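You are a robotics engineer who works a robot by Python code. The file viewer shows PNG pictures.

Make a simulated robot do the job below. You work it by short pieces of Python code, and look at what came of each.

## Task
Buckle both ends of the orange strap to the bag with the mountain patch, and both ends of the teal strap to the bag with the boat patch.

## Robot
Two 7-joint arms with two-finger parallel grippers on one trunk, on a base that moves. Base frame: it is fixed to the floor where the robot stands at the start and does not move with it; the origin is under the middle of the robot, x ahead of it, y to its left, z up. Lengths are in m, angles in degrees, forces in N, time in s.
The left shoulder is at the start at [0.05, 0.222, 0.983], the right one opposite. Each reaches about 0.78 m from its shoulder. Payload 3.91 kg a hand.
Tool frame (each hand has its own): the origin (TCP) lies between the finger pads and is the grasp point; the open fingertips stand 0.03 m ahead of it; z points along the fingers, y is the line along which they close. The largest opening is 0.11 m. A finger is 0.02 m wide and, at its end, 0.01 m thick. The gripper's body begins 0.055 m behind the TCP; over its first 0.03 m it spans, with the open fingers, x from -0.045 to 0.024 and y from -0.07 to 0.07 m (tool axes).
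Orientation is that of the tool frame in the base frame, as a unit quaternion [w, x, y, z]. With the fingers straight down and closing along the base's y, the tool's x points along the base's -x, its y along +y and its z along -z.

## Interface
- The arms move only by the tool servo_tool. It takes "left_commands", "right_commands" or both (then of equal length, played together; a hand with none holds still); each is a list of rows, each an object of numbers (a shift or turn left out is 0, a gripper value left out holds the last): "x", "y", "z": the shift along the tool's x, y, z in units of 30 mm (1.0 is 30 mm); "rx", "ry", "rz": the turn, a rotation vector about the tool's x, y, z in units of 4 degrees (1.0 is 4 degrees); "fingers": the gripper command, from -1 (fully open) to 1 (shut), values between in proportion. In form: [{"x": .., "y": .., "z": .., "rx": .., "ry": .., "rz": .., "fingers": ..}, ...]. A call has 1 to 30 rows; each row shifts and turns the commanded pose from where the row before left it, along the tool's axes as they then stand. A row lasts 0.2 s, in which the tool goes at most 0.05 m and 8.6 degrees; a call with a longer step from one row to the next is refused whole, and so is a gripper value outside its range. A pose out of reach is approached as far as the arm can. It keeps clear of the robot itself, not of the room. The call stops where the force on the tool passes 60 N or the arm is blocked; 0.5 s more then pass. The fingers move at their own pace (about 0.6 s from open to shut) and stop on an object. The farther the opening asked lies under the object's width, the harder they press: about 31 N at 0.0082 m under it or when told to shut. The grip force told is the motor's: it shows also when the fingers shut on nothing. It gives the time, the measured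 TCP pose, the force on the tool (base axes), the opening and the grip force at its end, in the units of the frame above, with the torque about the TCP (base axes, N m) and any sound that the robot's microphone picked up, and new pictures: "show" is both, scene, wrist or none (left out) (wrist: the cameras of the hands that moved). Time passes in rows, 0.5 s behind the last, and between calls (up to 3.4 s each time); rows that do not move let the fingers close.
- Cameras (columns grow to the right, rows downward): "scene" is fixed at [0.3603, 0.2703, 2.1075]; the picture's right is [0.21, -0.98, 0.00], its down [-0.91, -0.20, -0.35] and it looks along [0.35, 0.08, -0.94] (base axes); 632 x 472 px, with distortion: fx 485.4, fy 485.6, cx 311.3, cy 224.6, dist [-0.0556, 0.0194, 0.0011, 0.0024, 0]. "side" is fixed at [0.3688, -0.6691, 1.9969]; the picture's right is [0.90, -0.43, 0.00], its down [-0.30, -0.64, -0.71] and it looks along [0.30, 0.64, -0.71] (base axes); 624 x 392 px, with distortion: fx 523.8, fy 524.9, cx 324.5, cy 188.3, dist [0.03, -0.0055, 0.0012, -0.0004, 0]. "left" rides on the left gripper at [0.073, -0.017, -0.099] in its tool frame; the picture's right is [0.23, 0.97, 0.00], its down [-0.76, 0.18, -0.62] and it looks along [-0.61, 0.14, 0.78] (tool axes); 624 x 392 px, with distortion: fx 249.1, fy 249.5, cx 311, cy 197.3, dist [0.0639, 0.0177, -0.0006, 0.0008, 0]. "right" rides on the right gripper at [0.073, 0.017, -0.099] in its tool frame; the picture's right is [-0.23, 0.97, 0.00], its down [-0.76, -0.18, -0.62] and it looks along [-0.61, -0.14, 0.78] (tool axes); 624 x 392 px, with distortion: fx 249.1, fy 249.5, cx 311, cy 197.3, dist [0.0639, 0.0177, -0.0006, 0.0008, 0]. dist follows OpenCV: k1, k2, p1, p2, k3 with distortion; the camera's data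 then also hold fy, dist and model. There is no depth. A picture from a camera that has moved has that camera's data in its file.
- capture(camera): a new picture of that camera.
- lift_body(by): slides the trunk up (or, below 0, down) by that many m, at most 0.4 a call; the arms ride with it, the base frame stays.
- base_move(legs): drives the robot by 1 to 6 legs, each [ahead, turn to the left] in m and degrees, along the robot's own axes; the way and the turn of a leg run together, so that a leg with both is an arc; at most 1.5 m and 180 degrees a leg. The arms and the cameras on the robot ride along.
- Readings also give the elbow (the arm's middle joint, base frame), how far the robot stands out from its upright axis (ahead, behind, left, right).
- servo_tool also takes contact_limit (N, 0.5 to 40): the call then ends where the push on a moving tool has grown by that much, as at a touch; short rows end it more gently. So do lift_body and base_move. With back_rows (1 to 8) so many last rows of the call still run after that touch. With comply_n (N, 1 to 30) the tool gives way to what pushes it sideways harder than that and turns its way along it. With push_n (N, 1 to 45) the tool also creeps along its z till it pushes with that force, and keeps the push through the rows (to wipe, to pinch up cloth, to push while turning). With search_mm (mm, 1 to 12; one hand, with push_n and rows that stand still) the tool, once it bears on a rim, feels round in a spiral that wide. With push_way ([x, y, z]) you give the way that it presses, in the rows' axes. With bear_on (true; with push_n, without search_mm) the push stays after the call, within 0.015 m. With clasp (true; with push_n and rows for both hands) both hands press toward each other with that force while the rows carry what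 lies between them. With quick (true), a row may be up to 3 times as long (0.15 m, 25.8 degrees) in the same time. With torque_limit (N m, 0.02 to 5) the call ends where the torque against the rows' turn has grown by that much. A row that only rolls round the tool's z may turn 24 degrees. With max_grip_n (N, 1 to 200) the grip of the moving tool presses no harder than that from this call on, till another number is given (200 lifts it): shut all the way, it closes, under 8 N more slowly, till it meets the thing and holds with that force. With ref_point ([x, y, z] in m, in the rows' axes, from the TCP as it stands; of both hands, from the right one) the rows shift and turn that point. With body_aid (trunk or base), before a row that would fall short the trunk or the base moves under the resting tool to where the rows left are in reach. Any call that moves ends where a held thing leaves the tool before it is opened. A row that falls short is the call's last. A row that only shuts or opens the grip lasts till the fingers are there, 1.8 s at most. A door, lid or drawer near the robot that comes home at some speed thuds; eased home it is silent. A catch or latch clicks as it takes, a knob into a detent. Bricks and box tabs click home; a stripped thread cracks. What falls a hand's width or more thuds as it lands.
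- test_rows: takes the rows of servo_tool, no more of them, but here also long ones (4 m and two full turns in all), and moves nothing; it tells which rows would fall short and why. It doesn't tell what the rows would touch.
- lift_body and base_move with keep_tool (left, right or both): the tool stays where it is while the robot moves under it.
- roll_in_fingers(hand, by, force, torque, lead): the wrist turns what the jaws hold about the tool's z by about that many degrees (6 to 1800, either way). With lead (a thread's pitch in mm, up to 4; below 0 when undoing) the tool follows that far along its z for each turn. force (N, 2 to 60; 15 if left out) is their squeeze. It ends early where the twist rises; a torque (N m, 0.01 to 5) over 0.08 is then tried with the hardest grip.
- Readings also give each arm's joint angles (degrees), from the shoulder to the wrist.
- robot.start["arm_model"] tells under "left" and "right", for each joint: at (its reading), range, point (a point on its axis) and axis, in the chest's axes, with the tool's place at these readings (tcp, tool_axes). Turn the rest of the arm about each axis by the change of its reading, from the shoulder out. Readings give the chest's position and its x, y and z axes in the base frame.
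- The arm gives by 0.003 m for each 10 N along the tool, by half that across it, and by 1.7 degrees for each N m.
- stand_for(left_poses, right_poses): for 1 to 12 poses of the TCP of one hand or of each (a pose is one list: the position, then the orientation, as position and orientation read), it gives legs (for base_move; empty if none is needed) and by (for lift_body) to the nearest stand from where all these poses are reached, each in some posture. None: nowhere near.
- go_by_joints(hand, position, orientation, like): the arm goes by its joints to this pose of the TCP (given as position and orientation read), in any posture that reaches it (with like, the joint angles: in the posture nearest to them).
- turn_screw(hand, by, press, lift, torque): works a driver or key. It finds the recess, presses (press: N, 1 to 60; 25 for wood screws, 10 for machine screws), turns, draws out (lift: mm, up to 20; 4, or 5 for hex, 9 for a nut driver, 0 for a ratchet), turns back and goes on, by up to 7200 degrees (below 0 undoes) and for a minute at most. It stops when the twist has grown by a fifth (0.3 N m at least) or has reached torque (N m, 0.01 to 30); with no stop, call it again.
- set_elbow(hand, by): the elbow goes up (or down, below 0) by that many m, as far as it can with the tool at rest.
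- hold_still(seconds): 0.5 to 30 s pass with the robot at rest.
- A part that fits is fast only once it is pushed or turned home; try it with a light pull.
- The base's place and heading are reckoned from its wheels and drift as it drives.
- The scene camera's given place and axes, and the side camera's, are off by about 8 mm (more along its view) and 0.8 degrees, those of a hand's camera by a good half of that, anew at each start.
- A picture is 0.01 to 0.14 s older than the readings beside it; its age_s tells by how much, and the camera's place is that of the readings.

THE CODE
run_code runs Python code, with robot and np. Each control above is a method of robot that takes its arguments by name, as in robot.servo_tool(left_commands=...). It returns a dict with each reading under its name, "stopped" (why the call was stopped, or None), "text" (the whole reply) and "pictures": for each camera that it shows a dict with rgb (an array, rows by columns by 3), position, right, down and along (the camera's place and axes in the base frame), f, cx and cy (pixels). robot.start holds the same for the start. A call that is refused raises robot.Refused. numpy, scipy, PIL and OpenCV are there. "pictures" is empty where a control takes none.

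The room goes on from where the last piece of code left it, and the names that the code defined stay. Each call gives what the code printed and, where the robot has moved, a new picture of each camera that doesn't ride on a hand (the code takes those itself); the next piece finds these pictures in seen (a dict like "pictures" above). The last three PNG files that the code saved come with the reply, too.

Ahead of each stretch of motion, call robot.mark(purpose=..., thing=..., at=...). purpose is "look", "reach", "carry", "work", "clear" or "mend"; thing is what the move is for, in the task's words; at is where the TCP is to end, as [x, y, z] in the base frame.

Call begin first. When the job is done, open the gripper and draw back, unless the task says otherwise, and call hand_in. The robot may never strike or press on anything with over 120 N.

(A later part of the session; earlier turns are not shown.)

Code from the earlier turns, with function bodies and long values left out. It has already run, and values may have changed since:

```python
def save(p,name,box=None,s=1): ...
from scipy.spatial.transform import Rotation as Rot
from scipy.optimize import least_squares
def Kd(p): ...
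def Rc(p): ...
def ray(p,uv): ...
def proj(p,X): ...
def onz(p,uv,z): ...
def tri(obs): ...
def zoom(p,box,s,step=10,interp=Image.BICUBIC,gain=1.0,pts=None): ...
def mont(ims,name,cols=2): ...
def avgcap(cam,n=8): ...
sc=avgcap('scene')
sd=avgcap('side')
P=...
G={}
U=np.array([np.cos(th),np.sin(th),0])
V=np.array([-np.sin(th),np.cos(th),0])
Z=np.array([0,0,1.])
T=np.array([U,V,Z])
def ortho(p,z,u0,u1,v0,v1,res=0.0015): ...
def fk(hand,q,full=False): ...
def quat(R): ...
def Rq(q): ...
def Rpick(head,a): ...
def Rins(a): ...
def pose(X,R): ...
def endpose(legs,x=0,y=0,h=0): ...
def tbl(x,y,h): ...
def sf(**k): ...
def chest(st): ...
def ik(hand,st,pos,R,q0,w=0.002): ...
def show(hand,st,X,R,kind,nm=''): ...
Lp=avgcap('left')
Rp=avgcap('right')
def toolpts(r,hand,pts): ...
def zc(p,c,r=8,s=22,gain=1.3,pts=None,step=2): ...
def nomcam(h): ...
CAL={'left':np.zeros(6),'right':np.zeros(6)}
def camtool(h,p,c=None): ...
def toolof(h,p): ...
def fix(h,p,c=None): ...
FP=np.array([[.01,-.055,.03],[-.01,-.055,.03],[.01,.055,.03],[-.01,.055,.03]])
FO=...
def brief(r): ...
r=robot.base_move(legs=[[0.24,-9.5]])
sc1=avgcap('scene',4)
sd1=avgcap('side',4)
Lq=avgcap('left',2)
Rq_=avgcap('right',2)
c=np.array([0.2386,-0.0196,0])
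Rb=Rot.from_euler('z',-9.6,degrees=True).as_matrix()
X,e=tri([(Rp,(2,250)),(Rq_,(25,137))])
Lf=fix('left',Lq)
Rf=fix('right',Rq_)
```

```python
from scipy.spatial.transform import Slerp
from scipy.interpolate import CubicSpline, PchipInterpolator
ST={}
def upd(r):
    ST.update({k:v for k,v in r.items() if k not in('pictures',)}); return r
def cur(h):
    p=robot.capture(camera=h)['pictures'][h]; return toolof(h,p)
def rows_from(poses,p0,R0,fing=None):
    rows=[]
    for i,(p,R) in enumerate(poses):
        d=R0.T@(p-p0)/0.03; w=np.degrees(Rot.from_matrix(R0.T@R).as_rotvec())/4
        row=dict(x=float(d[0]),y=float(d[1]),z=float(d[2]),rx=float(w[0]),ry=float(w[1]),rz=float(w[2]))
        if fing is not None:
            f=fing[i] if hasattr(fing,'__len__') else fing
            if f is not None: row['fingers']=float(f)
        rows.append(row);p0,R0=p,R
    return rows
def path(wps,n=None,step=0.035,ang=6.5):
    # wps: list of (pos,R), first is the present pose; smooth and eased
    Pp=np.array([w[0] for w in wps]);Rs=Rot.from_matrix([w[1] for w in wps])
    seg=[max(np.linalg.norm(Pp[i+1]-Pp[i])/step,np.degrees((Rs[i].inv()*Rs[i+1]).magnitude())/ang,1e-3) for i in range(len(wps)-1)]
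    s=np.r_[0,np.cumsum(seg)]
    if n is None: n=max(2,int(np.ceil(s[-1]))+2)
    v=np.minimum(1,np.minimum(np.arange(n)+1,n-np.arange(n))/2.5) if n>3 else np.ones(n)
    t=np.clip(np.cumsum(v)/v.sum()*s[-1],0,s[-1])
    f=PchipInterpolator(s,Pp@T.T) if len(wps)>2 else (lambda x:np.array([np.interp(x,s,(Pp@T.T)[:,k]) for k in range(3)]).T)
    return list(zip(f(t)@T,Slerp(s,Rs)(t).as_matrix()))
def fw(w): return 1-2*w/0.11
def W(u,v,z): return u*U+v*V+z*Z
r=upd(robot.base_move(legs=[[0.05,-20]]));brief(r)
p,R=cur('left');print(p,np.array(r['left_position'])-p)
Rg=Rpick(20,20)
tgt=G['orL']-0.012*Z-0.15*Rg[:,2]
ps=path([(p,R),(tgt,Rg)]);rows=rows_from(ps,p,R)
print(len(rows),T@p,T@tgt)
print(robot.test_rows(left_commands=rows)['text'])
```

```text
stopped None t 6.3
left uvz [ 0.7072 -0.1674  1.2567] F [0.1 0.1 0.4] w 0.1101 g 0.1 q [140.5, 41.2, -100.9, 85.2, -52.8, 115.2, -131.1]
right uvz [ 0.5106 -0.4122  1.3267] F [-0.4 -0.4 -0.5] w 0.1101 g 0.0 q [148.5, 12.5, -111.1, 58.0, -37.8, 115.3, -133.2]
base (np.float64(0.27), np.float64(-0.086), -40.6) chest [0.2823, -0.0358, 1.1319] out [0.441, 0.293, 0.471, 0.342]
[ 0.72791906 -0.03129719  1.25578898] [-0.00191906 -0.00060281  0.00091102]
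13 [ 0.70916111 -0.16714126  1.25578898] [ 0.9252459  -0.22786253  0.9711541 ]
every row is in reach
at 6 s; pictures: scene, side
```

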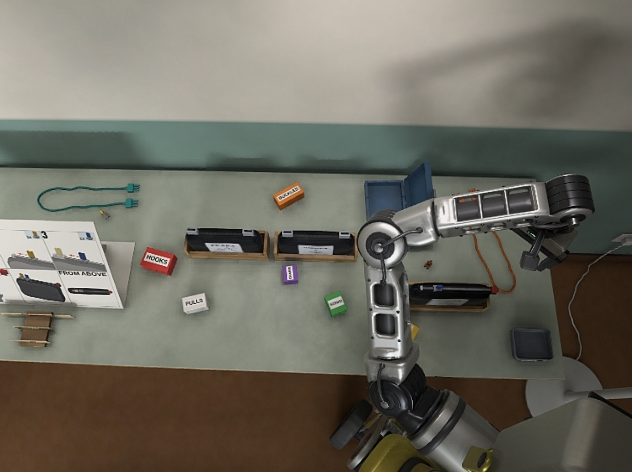

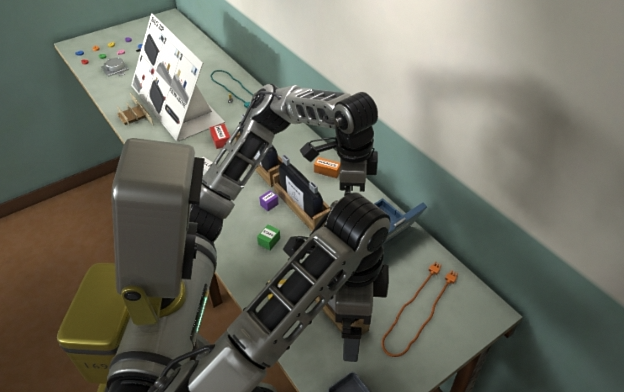

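```python
L2=avgcap('left',3);R2=avgcap('right',3)
robot.mark(purpose='reach',thing='first end of the orange strap',at=[float(x) for x in G['orL']+0.015*Z])
r=upd(robot.servo_tool(left_commands=rows_from(ps,p,R,fw(0.044))));brief(r)
L3=avgcap('left',4);p,R=toolof('left',L3);print(T@p,T@(p-tgt),np.degrees(Rot.from_matrix(R@Rg.T).as_rotvec()))
zoom(L3,(0,0,624,392),2,step=50).save('a.png')
uv=proj(fix('left',L3),G['orL']-0.012*Z)[0];print(uv)
zoom(L3,(240,100,360,200),10,step=5).save('b.png')
zoom(L2,(0,0,624,392),2,step=50).save('c.png')
```

```text
stopped None t 9.3
left uvz [ 0.9229 -0.2287  0.9712] F [-0.9 -0.6 -0.7] w 0.0439 g 0.1 q [110.8, 32.8, -125.5, 68.6, -84.9, 75.3, -87.3]
right uvz [ 0.5106 -0.4123  1.327 ] F [ 0.1 -0.3 -0.2] w 0.1101 g 0.0 q [148.5, 12.6, -111.1, 58.1, -37.8, 115.2, -133.2]
base (np.float64(0.27), np.float64(-0.086), -40.6) chest [0.2825, -0.0357, 1.1322] out [0.638, 0.293, 0.443, 0.342]
[ 0.92298599 -0.22879445  0.97059652] [-0.00225991 -0.00093192 -0.00055758] [-0.26761169  0.02093338 -0.02732851]
[312.53539135  98.91379657]
at 9 s; pictures: scene, side, a.png, b.png, c.png
```

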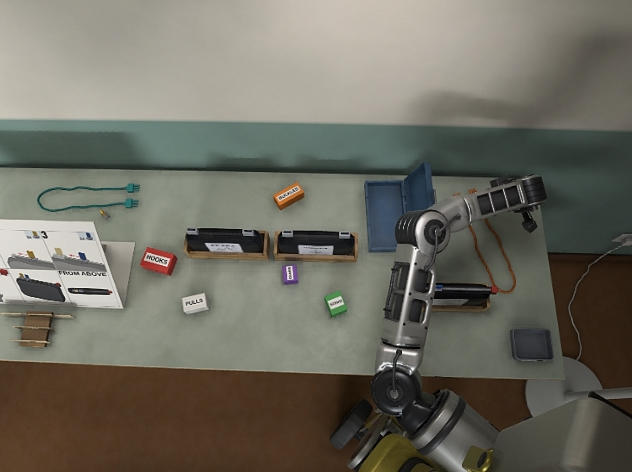

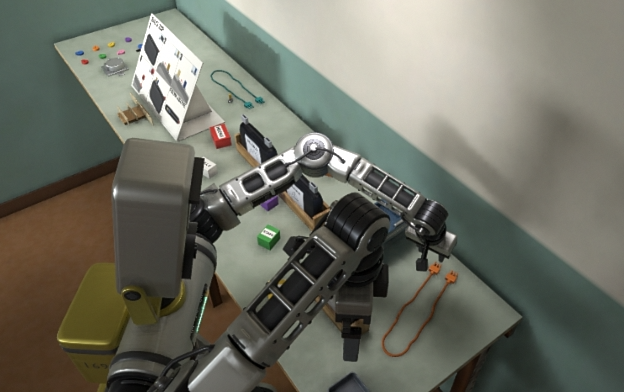

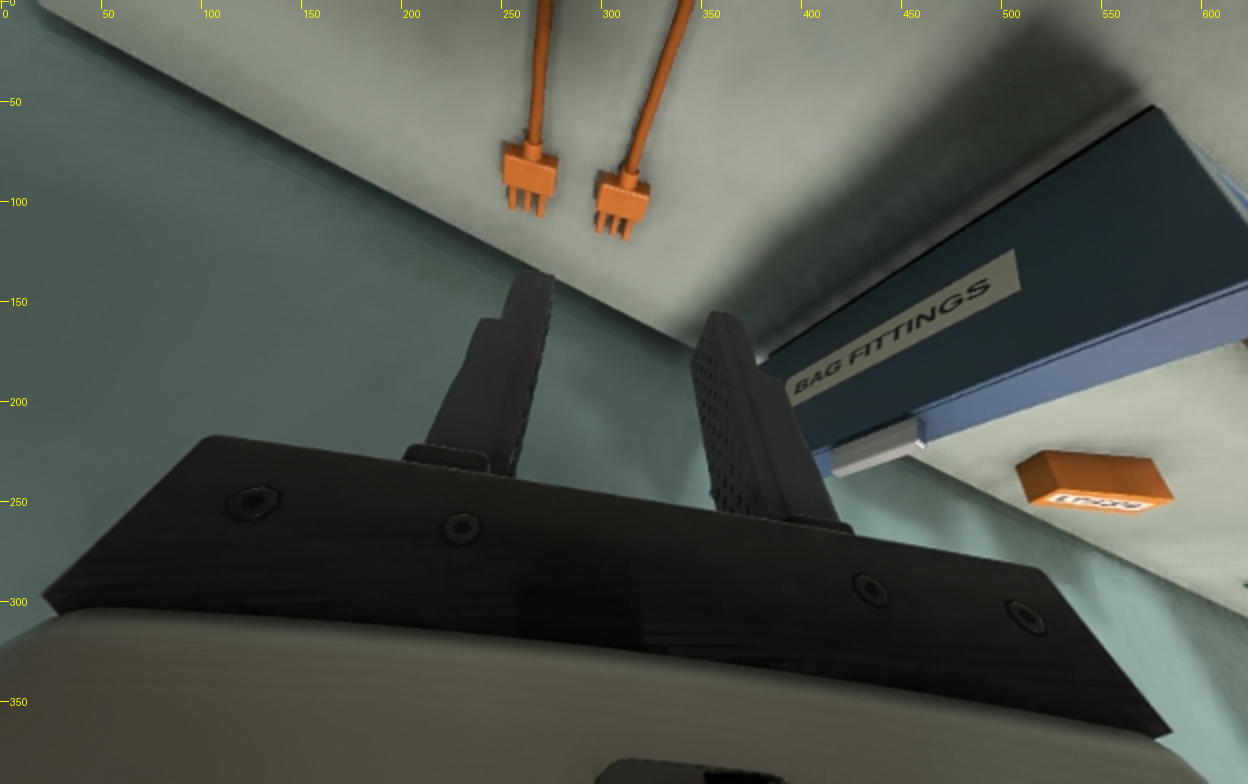

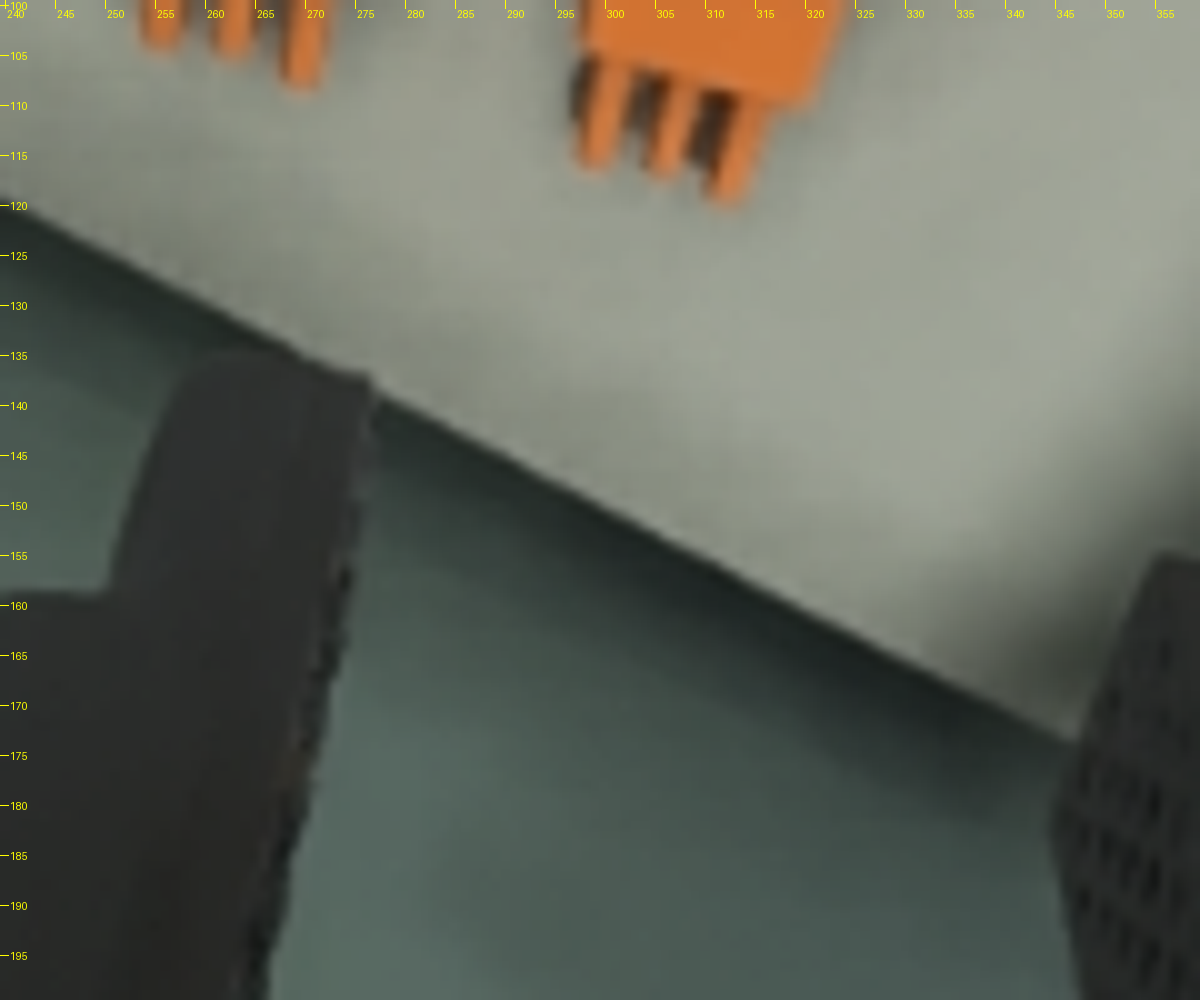

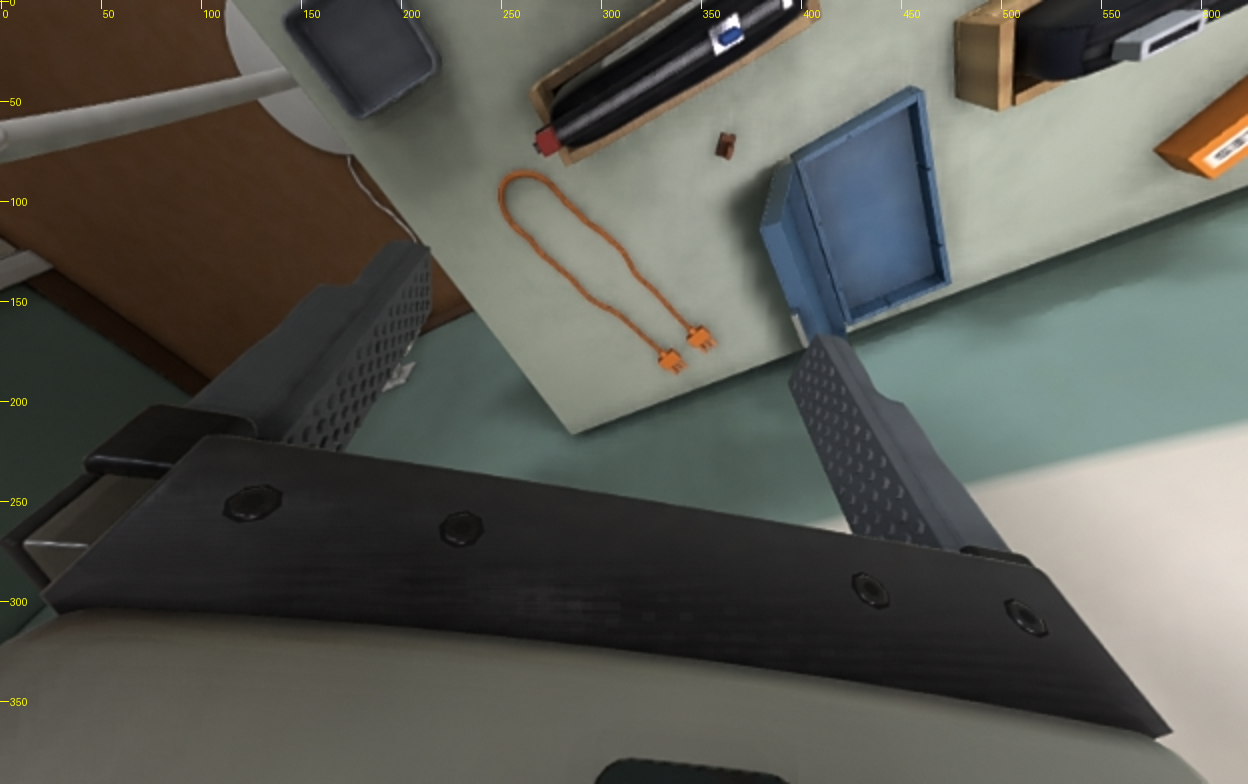

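```python
zoom(L3,(243,60,333,125),15,step=5).save('a.png')
mont([zoom(L2,(322,155,367,195),14,step=5),zoom(L2,(275,200,300,225),22,step=5),zoom(L2,(550,0,610,40),10,step=5),zoom(Rq_,(385,155,430,195),14,step=5)],'b.png')
```

```text
at 9 s; pictures: a.png, b.png
```

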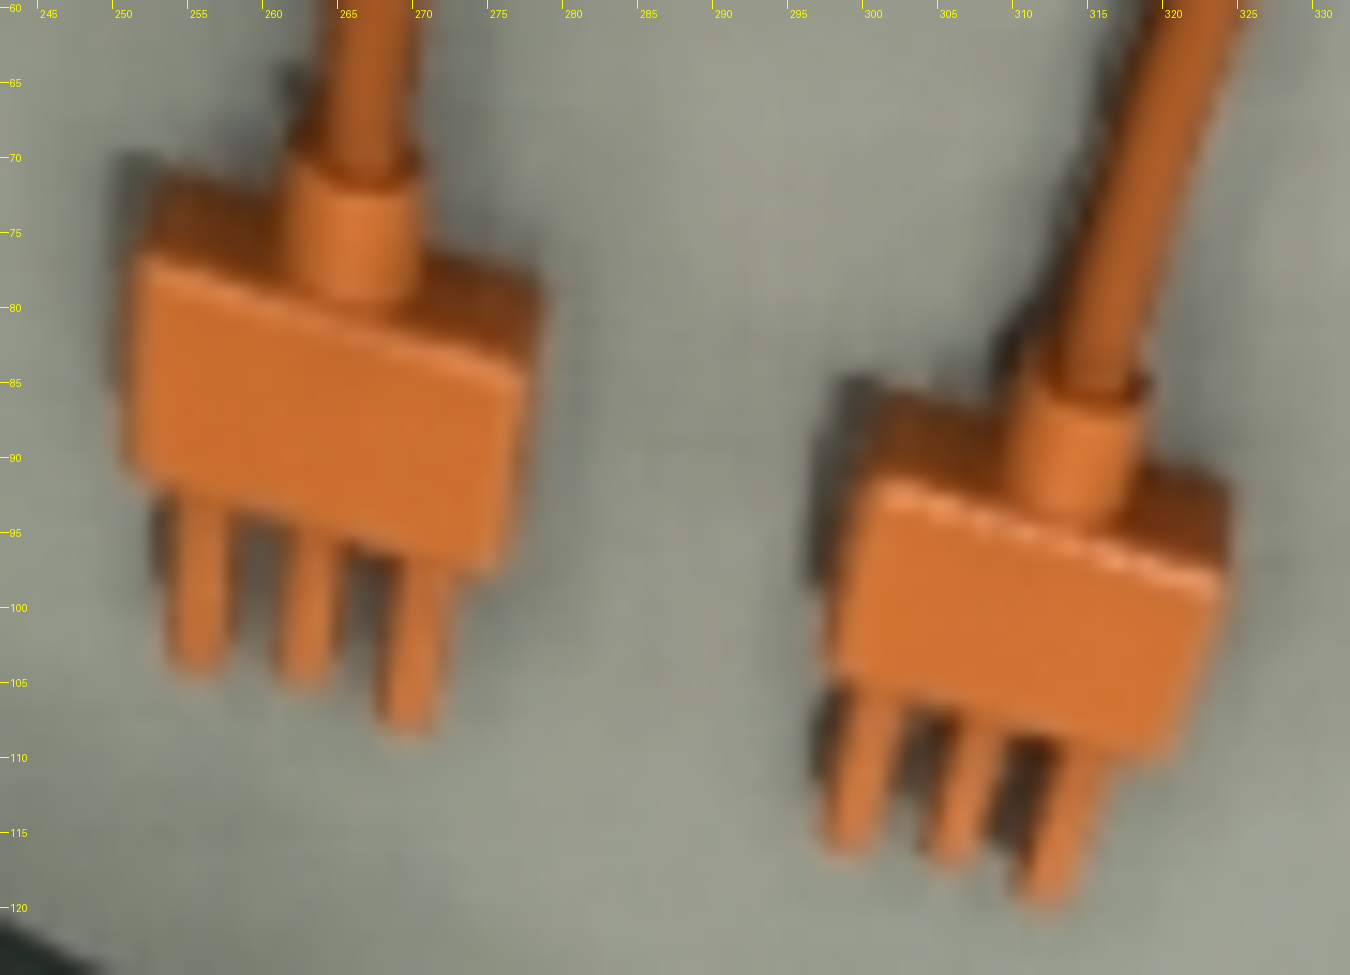

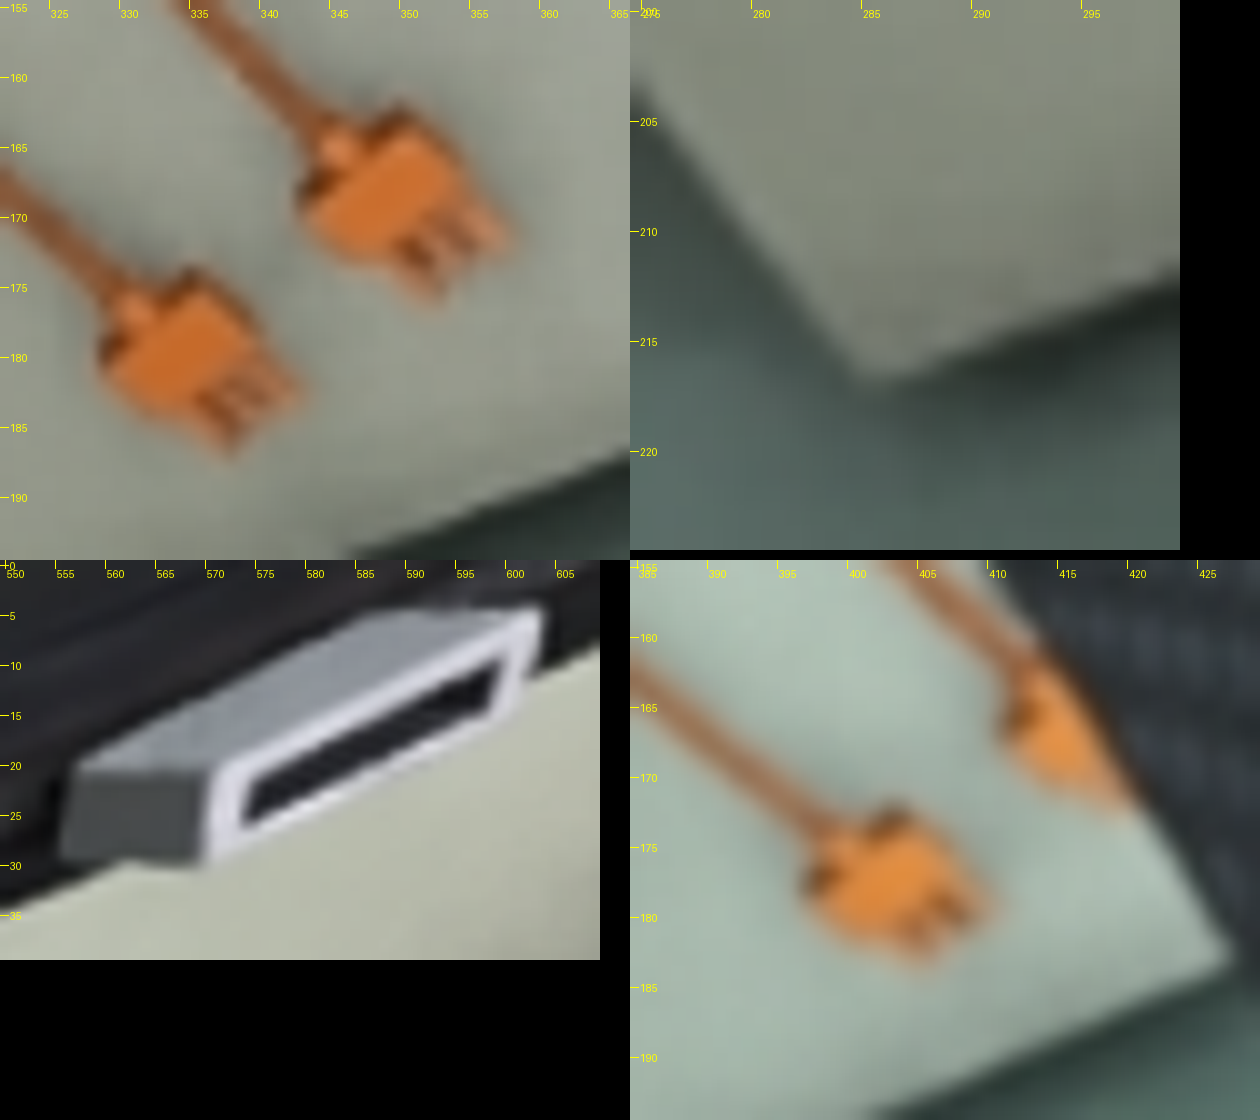

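```python
def pert(p,c):
    q=dict(p);R=Rc(p)@Rot.from_rotvec(c[3:]).as_matrix().T
    q.update(position=np.array(p['position'])+c[:3],right=R[0],down=R[1],along=R[2]);return q
VIEWS={'sc':('scene',sc,None),'sd':('side',sd,None),'Lq':('left',Lq,1),'Rq':('right',Rq_,1),'L2':('left',L2,2),'L3':('left',L3,2)}
OBS=[]
for k in ['tealFar','tealNear','orL','orR','M1','M2','B1','B2','cornerFarR']:
    OBS+=[(k,'sc',P[k][0]),(k,'sd',P[k][1])]
OBS+=[('orL','L3',(310.6,101.1)),('orL','L2',(348.7,168.3)),('orL','Lq',(249.3,192.2)),('orR','L3',(264.0,87.5)),('orR','L2',(334.3,179.5)),('orR','Lq',(234.4,198.3)),('orR','Rq',(402.7,177.7)),
('B2','L2',(586.6,17.6)),('B2','Lq',(396,152.6)),('B1','Lq',(485.6,142.7)),('M2','Lq',(557.4,134.3)),('cornerFarR','L2',(285.3,217.1)),('cornerFarR','Rq',(354.5,216))]
FOBS={'left':[(FP[i],FO['left'][i]) for i in range(4)]+[([.01,-.022,.03],(276.3,137.0)),([.01,.022,.03],(355.0,154.3)),([-.01,.022,.03],(344.2,180.8))],'right':[(FP[i],FO['right'][i]) for i in range(4)]}
def bundle(verbose=True):
    names=sorted({o[0] for o in OBS});hv=[k for k,v in VIEWS.items() if v[0] in('left','right')]
    stands=sorted({VIEWS[k][2] for k in hv})
    def unpack(x):
        c=x[:24].reshape(4,6);i=24;pv=x[i:i+6*len(hv)].reshape(-1,6);i+=6*len(hv);sv=x[i:i+3*len(stands)].reshape(-1,3);i+=3*len(stands)
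        cams={}
        for k,(t,p,s) in VIEWS.items():
            if t=='scene':cams[k]=pert(p,c[0])
            elif t=='side':cams[k]=pert(p,c[1])
            else:
                q=pert(fix(t,p,c[2 if t=='left' else 3]),pv[hv.index(k)])
                d=sv[:stands.index(s)+1].sum(0);o=np.array([0.3,0,0]);rel=q['position']-o
                cams[k]=pert(q,np.r_[np.array([d[0],d[1],0])+np.cross([0,0,d[2]],rel),0,0,d[2]])
        return c,pv,sv,x[i:].reshape(-1,3),cams
    def f(x):
        c,pv,sv,X,cams=unpack(x);res=[]
        for k in VIEWS:
            oo=[o for o in OBS if o[1]==k]
            if oo: res.append(((proj(cams[k],X[[names.index(o[0]) for o in oo]])-np.array([o[2] for o in oo]))/0.5).ravel())
        for j,h in ((2,'left'),(3,'right')):
            res.append(((proj(camtool(h,Lp,c[j]),np.array([o[0] for o in FOBS[h]],float))-np.array([o[1] for o in FOBS[h]]))/0.6).ravel())
        res+=[(c[:2,:3]/0.008).ravel(),(c[:2,3:]/np.radians(.6)).ravel(),(c[2:,:3]/0.003).ravel(),(c[2:,3:]/np.radians(.35)).ravel(),(pv[:,:3]/0.0008).ravel(),(pv[:,3:]/np.radians(.15)).ravel(),(sv/np.array([.003,.003,np.radians(.4)])).ravel()]
        return np.concatenate(res)
    X0=np.array([G[n] for n in names])
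    s=least_squares(f,np.r_[np.zeros(24+6*len(hv)+3*len(stands)),X0.ravel()],x_scale=0.003)
    c,pv,sv,X,cams=unpack(s.x);C=np.linalg.inv(s.jac.T@s.jac);sg=np.sqrt(np.diag(C))[-X.size:].reshape(-1,3)
    if verbose:
        print('cost',round(s.cost*2,1),'dof',len(s.fun)-len(s.x))
        for i in range(4):print((c[i,:3]*1000).round(1),np.degrees(c[i,3:]).round(2))
        print('drift',(sv*[1000,1000,57.3]).round(2).tolist())
        for n,x,e in zip(names,X,sg):print(n,(T@x).round(4),(e*1000).round(1))
    return c,dict(zip(names,X)),cams
c,X,cams=bundle()
CAL['left']=c[2];CAL['right']=c[3]
f3=fix('left',L3)
z=X['orL'][2]
for cs in ([(300.5,91.0),(324.5,97.5),(320.3,111.2),(297.3,104.8)],[(251.7,76.2),(278.0,84.0),(275.8,98.2),(250.7,91.4)]):
    Q=np.array([T@onz(f3,uv,z) for uv in cs]);print(Q.mean(0).round(4),'w',np.linalg.norm(Q[0]-Q[1]).round(4),np.linalg.norm(Q[2]-Q[3]).round(4),'l',np.linalg.norm(Q[1]-Q[2]).round(4),np.linalg.norm(Q[0]-Q[3]).round(4))
    d=Q[1]-Q[0]+Q[2]-Q[3];e=Q[2]+Q[3]-Q[0]-Q[1];print('head',np.degrees(np.arctan2(d[1],d[0]))-90,np.degrees(np.arctan2(e[1],e[0])))
fb=cams['L2'];zb=X['B2'][2]
for cs in ([(570.8,20.2),(603.8,4.3),(601,14.5),(569.8,30)],[(574.3,21.3),(600,8.8),(598.6,14.5),(573.4,26.5)]):
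    print(np.array([T@onz(fb,uv,zb) for uv in cs]).round(4))
```

```text
cost 40.8 dof 57
[ 3.7  1.5 -3.5] [ 0.62 -0.05 -0.05]
[ 3.1  0.5 -5.4] [-0.21  0.26 -0.1 ]
[-0.4 -1.1  2. ] [ 0.04 -0.22 -0.35]
[-2.9  0.2  2.9] [ 0.18 -0.19 -0.39]
drift [[-0.96, -0.27, 0.02], [-0.82, -1.43, -0.0]]
B1 [0.8282 0.2839 0.9549] [4.3 5.1 4.3]
B2 [0.8274 0.1396 0.9556] [3.9 4.4 3.3]
M1 [0.8301 0.5305 0.9515] [5.3 7.  6.5]
M2 [0.8282 0.3836 0.9564] [4.5 5.7 4.4]
cornerFarR [ 1.0734 -0.4451  0.7954] [5.5 5.3 5.1]
orL [ 0.9896 -0.2045  0.8082] [4.2 4.9 3.8]
orR [ 1.0056 -0.2519  0.8072] [4.6 4.9 4.3]
tealFar [1.0163 0.7757 0.7994] [ 7.4 11.2 10.1]
tealNear [0.9662 0.7722 0.7997] [ 7.1 11.  10.1]
[ 0.9919 -0.2025  0.8082] w 0.0258 0.0263 l 0.0179 0.0174
head 18.50802863876538 19.528473904506942
[ 1.0071 -0.2501  0.8082] w 0.0263 0.0265 l 0.0171 0.0175
head 18.699290556248855 17.50600266229366
[[0.8214 0.1255 0.9556]
 [0.8222 0.1522 0.9556]
 [0.8322 0.152  0.9556]
 [0.8325 0.1262 0.9556]]
[[0.8248 0.1289 0.9556]
 [0.8251 0.1498 0.9556]
 [0.8309 0.1498 0.9556]
 [0.8304 0.129  0.9556]]
at 9 s; pictures: none, as the robot has not moved
```

```python
G.update(X)
def hd(a): return np.cos(np.radians(a))*U+np.sin(np.radians(a))*V
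def go(h,wps,fing=None,n=None,step=0.035,ang=6.5,**k):
    p,R=cur(h);ps=path([(p,R)]+wps,n,step,ang)
    r=upd(robot.servo_tool(**{h+'_commands':rows_from(ps,p,R,fing)},**k));brief(r)
    p,R=cur(h);print('miss mm',(T@(p-wps[-1][0])*1000).round(1),'deg',np.degrees(T@Rot.from_matrix(R@wps[-1][1].T).as_rotvec()).round(2));return r
Rg=Rpick(19,20);top=W(0.9915,-0.203,0.808)
tip=top-0.0015*hd(19)-0.0055*Z
r=go('left',[(tip-0.065*Rg[:,2],Rg)],fing=fw(0.04),step=0.03)
L4=avgcap('left',4)
zoom(L4,(0,0,624,392),2,step=50).save('a.png')
zoom(L4,(205,70,365,180),9,step=5).save('b.png')
```

```text
stopped None t 10.9
left uvz [ 0.9686 -0.2093  0.866 ] F [ 0.8  0.3 -0.6] w 0.0398 g 0.0 q [94.2, 31.5, -122.2, 53.8, -90.2, 65.5, -94.8]
right uvz [ 0.5107 -0.4123  1.3269] F [-0.4 -0.1 -0.1] w 0.1101 g 0.1 q [148.5, 12.7, -111.1, 58.4, -37.8, 115.0, -133.1]
base (np.float64(0.27), np.float64(-0.086), -40.6) chest [0.2835, -0.0361, 1.1344] out [0.66, 0.293, 0.433, 0.342]
miss mm [0.3 0.8 2.3] deg [ 0.4  -0.22  0.09]
at 11 s; pictures: scene, side, a.png, b.png
```

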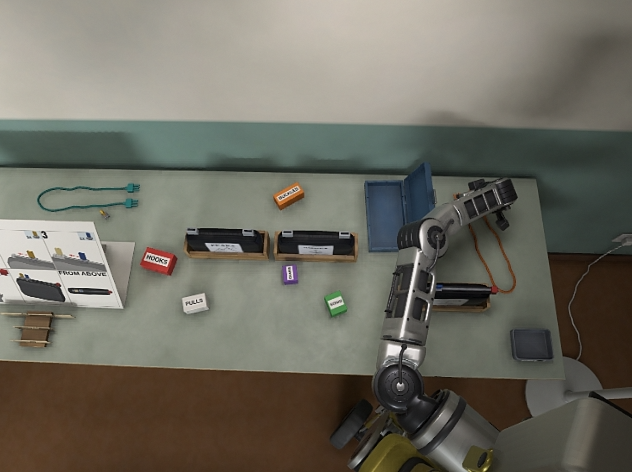

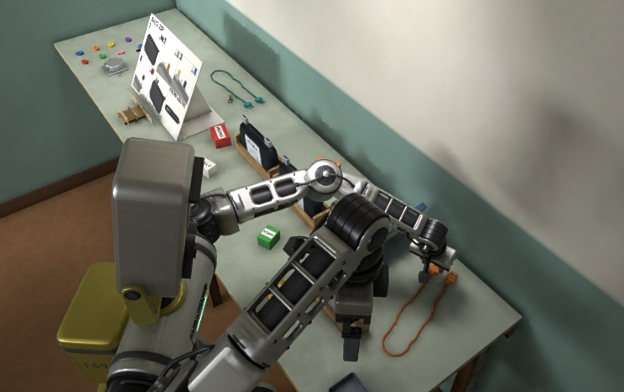

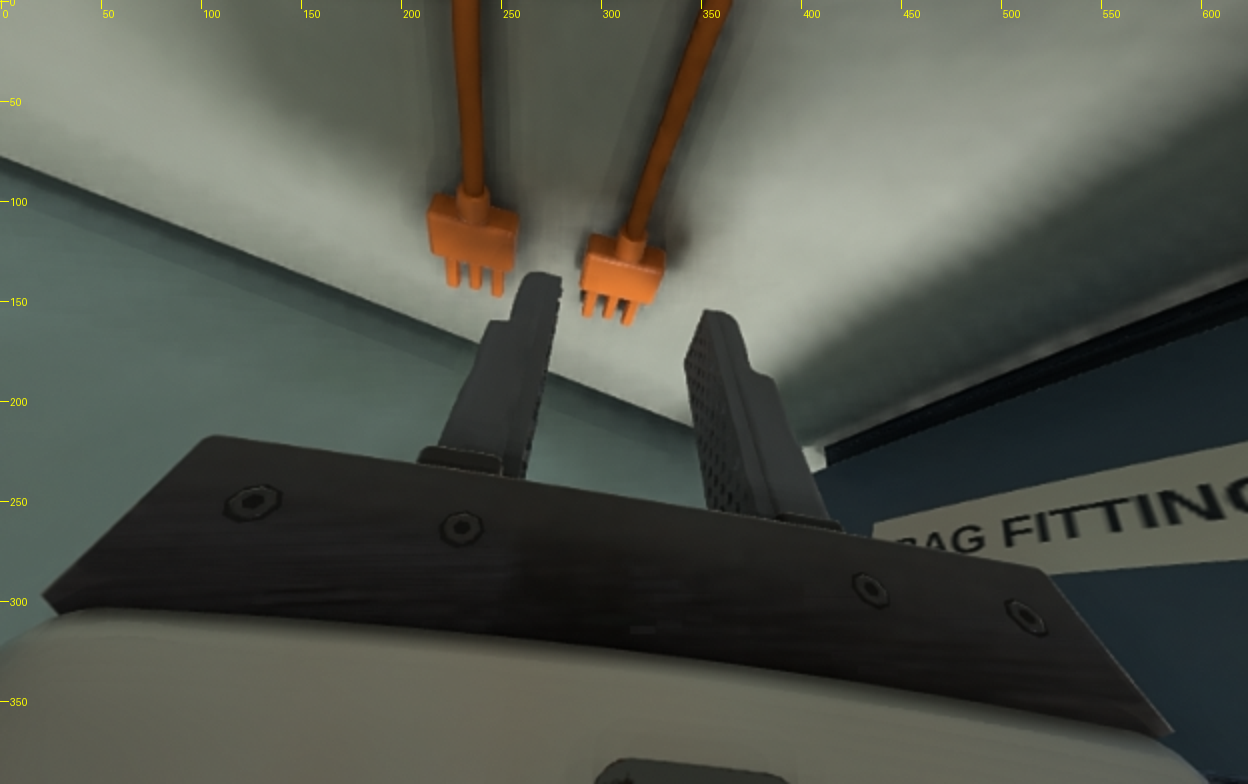

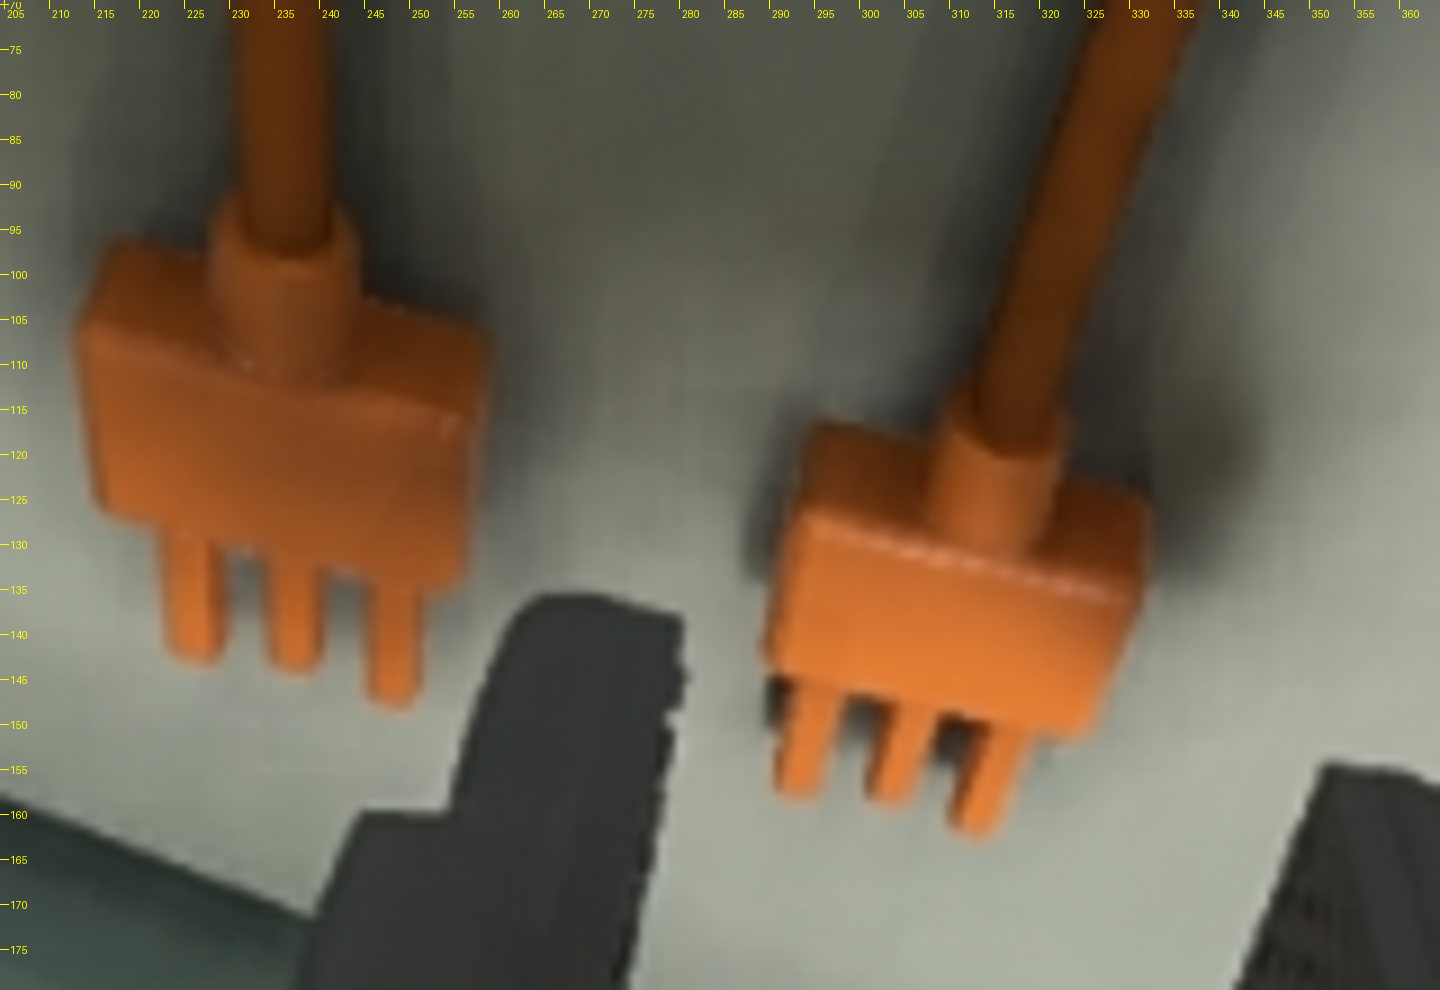

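```python
obsP={('L',4):[(292.5,125.6),(332.2,135.6),(325.6,152.6),(288.7,144.3),(294.5,115.3),(333,124.8),(292.8,158.5),(312.7,162.8)],
('R',4):[(212.3,105.3),(258.5,116.8),(256,136.2),(215,126.7),(217,95),(259.5,106.3),(226.2,143.3),(248,148.3)],
('L',3):[(300.5,91.0),(324.5,97.5),(320.3,111.2),(297.3,104.8),(301.3,84.7),(324.7,91),(298.8,116.7),(312.2,120.2)],
('R',3):[(251.7,76.2),(278.0,84.0),(275.8,98.2),(250.7,91.4),(253.5,70.3),(279,77.7),(255.7,104.7),(269.5,108.6)]}
def plugpts(w,l,t,lp,s,tp=0.0045):
    return np.array([[-l/2,-w/2,t/2],[-l/2,w/2,t/2],[l/2,w/2,t/2],[l/2,-w/2,t/2],[-l/2,-w/2,-t/2],[-l/2,w/2,-t/2],[l/2+lp,-s,tp/2],[l/2+lp,s,tp/2]])
def Rh(a): return np.array([hd(a),hd(a+90),Z]).T
cm={3:fix('left',L3),4:fix('left',L4)}
def f(x):
    res=[];M=plugpts(*x[:5])
    for (k,v),o in obsP.items():
        y=x[6:9] if k=='L' else x[9:12]
        res.append((proj(cm[v],W(y[0],y[1],x[5])+M@Rh(y[2]).T)-np.array(o)).ravel())
    return np.concatenate(res)
s=least_squares(f,[.026,.018,.01,.018,.007,.803,.99,-.203,19,1.007,-.25,19],x_scale=[.001]*8+[1,.001,.001,1]);print(s.x.round(4),s.fun.std())
VIEWS['L4']=('left',L4,2)
OBS+=[('orL','L4',(309.5,139.8)),('orR','L4',(235.6,121.6))]
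FOBS['left']+=[([.01,-.0199,.03],(280.5,138.0)),([.01,.0199,.03],(351.6,154.0))]
c,X,cams=bundle()
```

```text
[ 2.62000e-02  1.72000e-02  9.70000e-03  1.72000e-02  7.80000e-03
  8.06700e-01  9.89700e-01 -2.04100e-01  1.87665e+01  1.00450e+00
 -2.50600e-01  1.79435e+01] 0.32317142988565994
cost 49.1 dof 65
[ 3.8  1.4 -3.5] [ 0.61 -0.07 -0.05]
[ 3.3  0.8 -5.9] [-0.22  0.23 -0.09]
[-0.3 -1.1  2.3] [ 0.04 -0.29 -0.36]
[-2.8  0.2  2.9] [ 0.17 -0.22 -0.4 ]
drift [[-0.99, -0.31, 0.0], [-0.84, -1.36, -0.02]]
B1 [0.8285 0.2837 0.9548] [4.3 4.9 4.3]
B2 [0.8277 0.1393 0.9555] [3.9 4.3 3.2]
M1 [0.8304 0.5303 0.951 ] [5.2 6.8 6.4]
M2 [0.8285 0.3833 0.9562] [4.4 5.5 4.3]
cornerFarR [ 1.0735 -0.4453  0.796 ] [5.1 5.3 4. ]
orL [ 0.9898 -0.2048  0.8087] [3.9 4.8 2.4]
orR [ 1.0057 -0.252   0.8077] [4.2 4.9 2.9]
tealFar [1.0167 0.7756 0.7989] [ 7.4 11.  10.1]
tealNear [0.9666 0.7721 0.7992] [ 7.1 10.8 10. ]
at 11 s; pictures: none, as the robot has not moved
```

```python
PLUG=dict(w=.026,l=.0175,t=.0098,lp=.0172,s=.0078)
def descend(h,ctr,head,a,zt,extra=0.003,lim=3):
    Rg=Rpick(head,a);p,R=cur(h)
    tip=ctr-0.0015*hd(head);tip[2]=zt+0.01*np.sin(np.radians(a))
    tc=tip-0.03*Rg[:,2]
    ps=path([(p,R),(tc+0.004*Z,Rg)],step=0.012)
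    k=int(round((0.004+extra)/0.001));ps+=[(tc+(0.004-0.001*(i+1))*Z,Rg) for i in range(k)]
    r=upd(robot.servo_tool(**{h+'_commands':rows_from(ps,p,R)},contact_limit=lim));brief(r)
    p,R=cur(h);print('rel mm',(Rh(head).T@(p-tc)*1000).round(1),np.degrees(T@Rot.from_matrix(R@Rg.T).as_rotvec()).round(2));return r
r=descend('left',W(0.9902,-0.204,0.806),18.8,20,0.801)
L5=avgcap('left',4);zoom(L5,(245,95,385,205),9,step=5,gain=1.3).save('a.png')
```

```text
stopped stopped in row 12 (left hand): the force on the tool changed by as much as was asked; the commanded pose now lies on the row's line, as far along as the tool got t 14.3
left uvz [ 0.9806 -0.208   0.8319] F [-0.3 -1.   0.4] w 0.0398 g 0.1 q [88.4, 29.0, -120.8, 45.4, -88.9, 62.1, -99.6]
right uvz [ 0.5106 -0.4123  1.3269] F [-0.4 -0.5  1.2] w 0.1101 g 0.1 q [148.5, 12.7, -111.1, 58.4, -37.8, 115.0, -133.1]
base (np.float64(0.27), np.float64(-0.086), -40.6) chest [0.2834, -0.0361, 1.1343] out [0.667, 0.293, 0.42, 0.342]
rel mm [ 3.  -0.1 -1. ] [-0.22  0.26 -0.3 ]
at 14 s; pictures: scene, side, a.png
```

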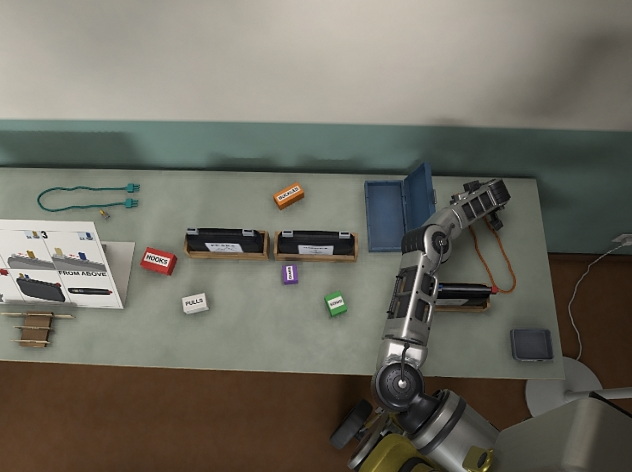

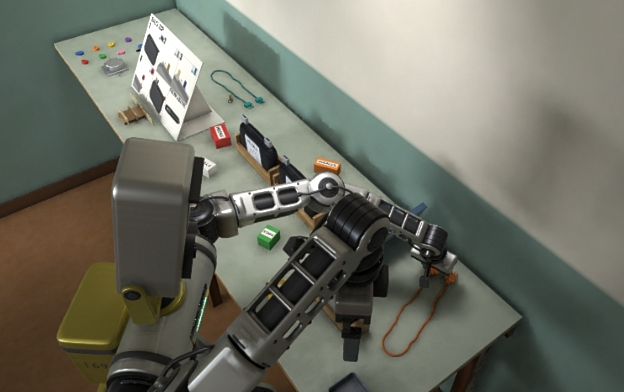

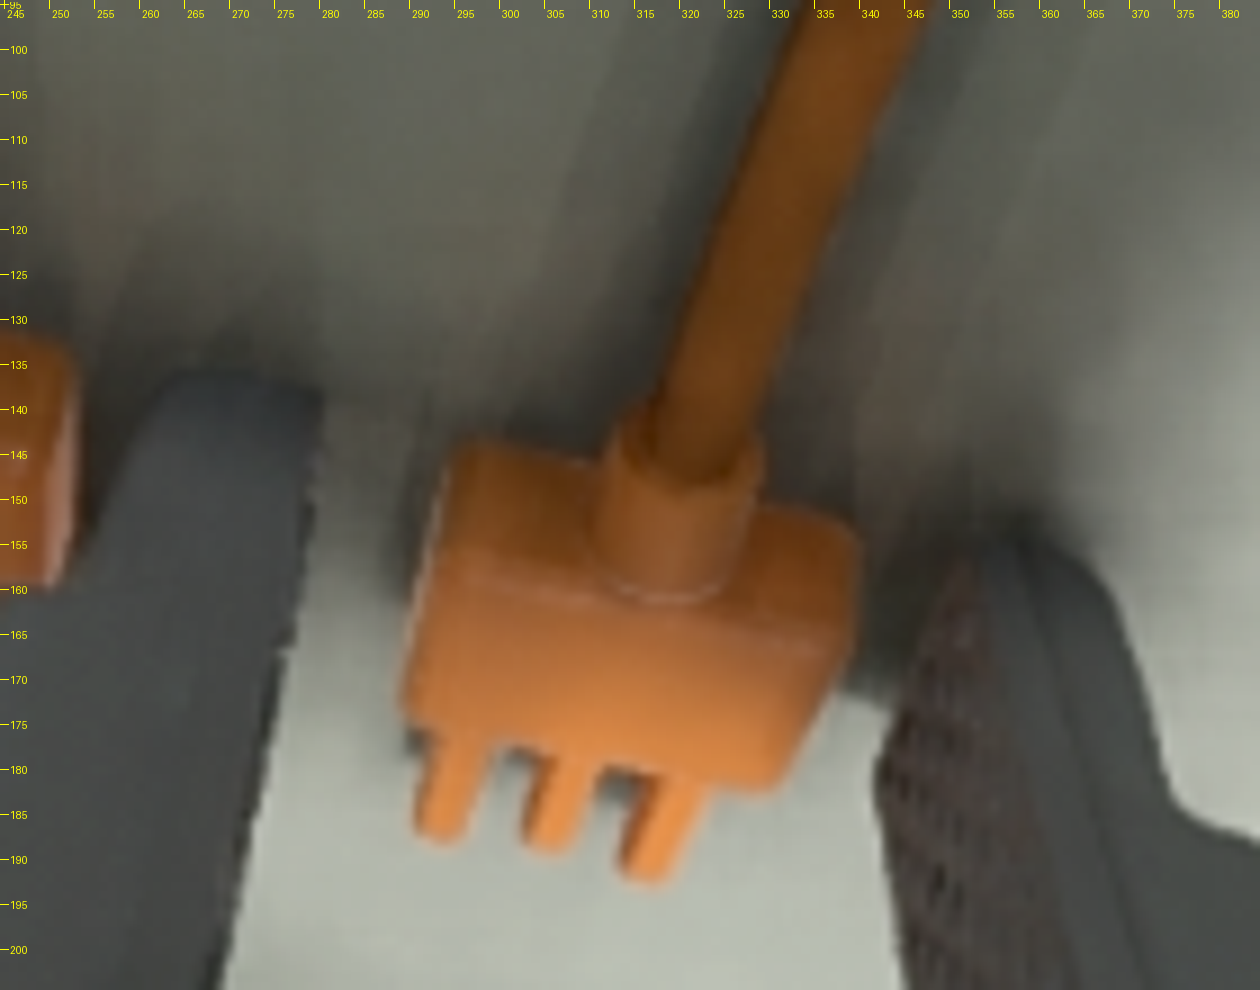

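```python
MP=plugpts(.0262,.0173,.0097,.0172,.0078)
def Rrel(a): return Rpick(0,a).T@Rh(0)   # plug axes in tool frame
def fitplug(h,p,uv,a=20,idx=None,sr=3,x0=None):
    cam=camtool(h,p);idx=list(range(8)) if idx is None else idx;R0=Rrel(a)
    f=lambda x:np.r_[((proj(cam,x[:3]+MP[idx]@(R0@Rot.from_rotvec(x[3:]).as_matrix()).T)-np.array(uv))/0.5).ravel(),x[3:]/np.radians(sr)]
    s=least_squares(f,[0,0,0.03,0,0,0],x_scale=[.001]*3+[.02]*3)
    sg=np.sqrt(np.diag(np.linalg.inv(s.jac.T@s.jac)))
    print('plug in tool mm',(s.x[:3]*1000).round(1),'from tip, plug axes',(R0.T@(s.x[:3]-[0,0,.03])*1000).round(1),'rot',np.degrees(s.x[3:]).round(1),'rms',(s.fun[:-3].std()*.5).round(2),'sig',(sg[:3]*1000).round(1),np.degrees(sg[3:]).round(1))
    return s.x[:3],R0@Rot.from_rotvec(s.x[3:]).as_matrix()
fitplug('left',L5,[(291.8,155.2),(339.7,165.7),(330.5,184),(288.5,175),(294.8,142.3),(340.7,153),(293.2,188.7),(316.3,193)],sr=0.5)
print(proj(camtool('left',L5),np.array([[.01,-.0199,.03],[.01,.0199,.03],[-.01,.0199,.03]])))
```

```text
plug in tool mm [ 0.1  0.5 26.7] from tip, plug axes [-1.2  0.5  3.1] rot [ 0.5 -0.3  0.2] rms 0.36 sig [0.5 0.2 0.9] [0.4 0.4 0.3]
[[281.68088988 137.86984378]
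 [350.74053674 153.01008162]
 [340.02384646 181.06461145]]
at 14 s; pictures: none, as the robot has not moved
```

```python
def shiftrow(h,d,R=None,**k):
    R=Rq(ST[h+'_orientation']) if R is None else R
    v=R.T@d/0.03;return dict(x=float(v[0]),y=float(v[1]),z=float(v[2]),**k)
r=upd(robot.servo_tool(left_commands=[shiftrow('left',-0.002*hd(19)+0.0003*Z),dict(fingers=1.0),dict(fingers=1.0)]));brief(r)
L6=avgcap('left',4);zoom(L6,(245,95,385,205),9,step=5,gain=1.3).save('a.png')
```

```text
stopped None t 15.1
left uvz [ 0.9781 -0.2083  0.8319] F [0.  0.2 0. ] w 0.0261 g 31.0 q [88.7, 29.4, -121.0, 46.7, -89.2, 62.0, -98.7]
right uvz [ 0.5107 -0.4122  1.3269] F [ 0.2 -0.   0.2] w 0.1101 g 0.1 q [148.5, 12.7, -111.1, 58.4, -37.8, 115.0, -133.1]
base (np.float64(0.27), np.float64(-0.086), -40.6) chest [0.2834, -0.0361, 1.1343] out [0.665, 0.293, 0.422, 0.342]
at 15 s; pictures: scene, side, a.png
```

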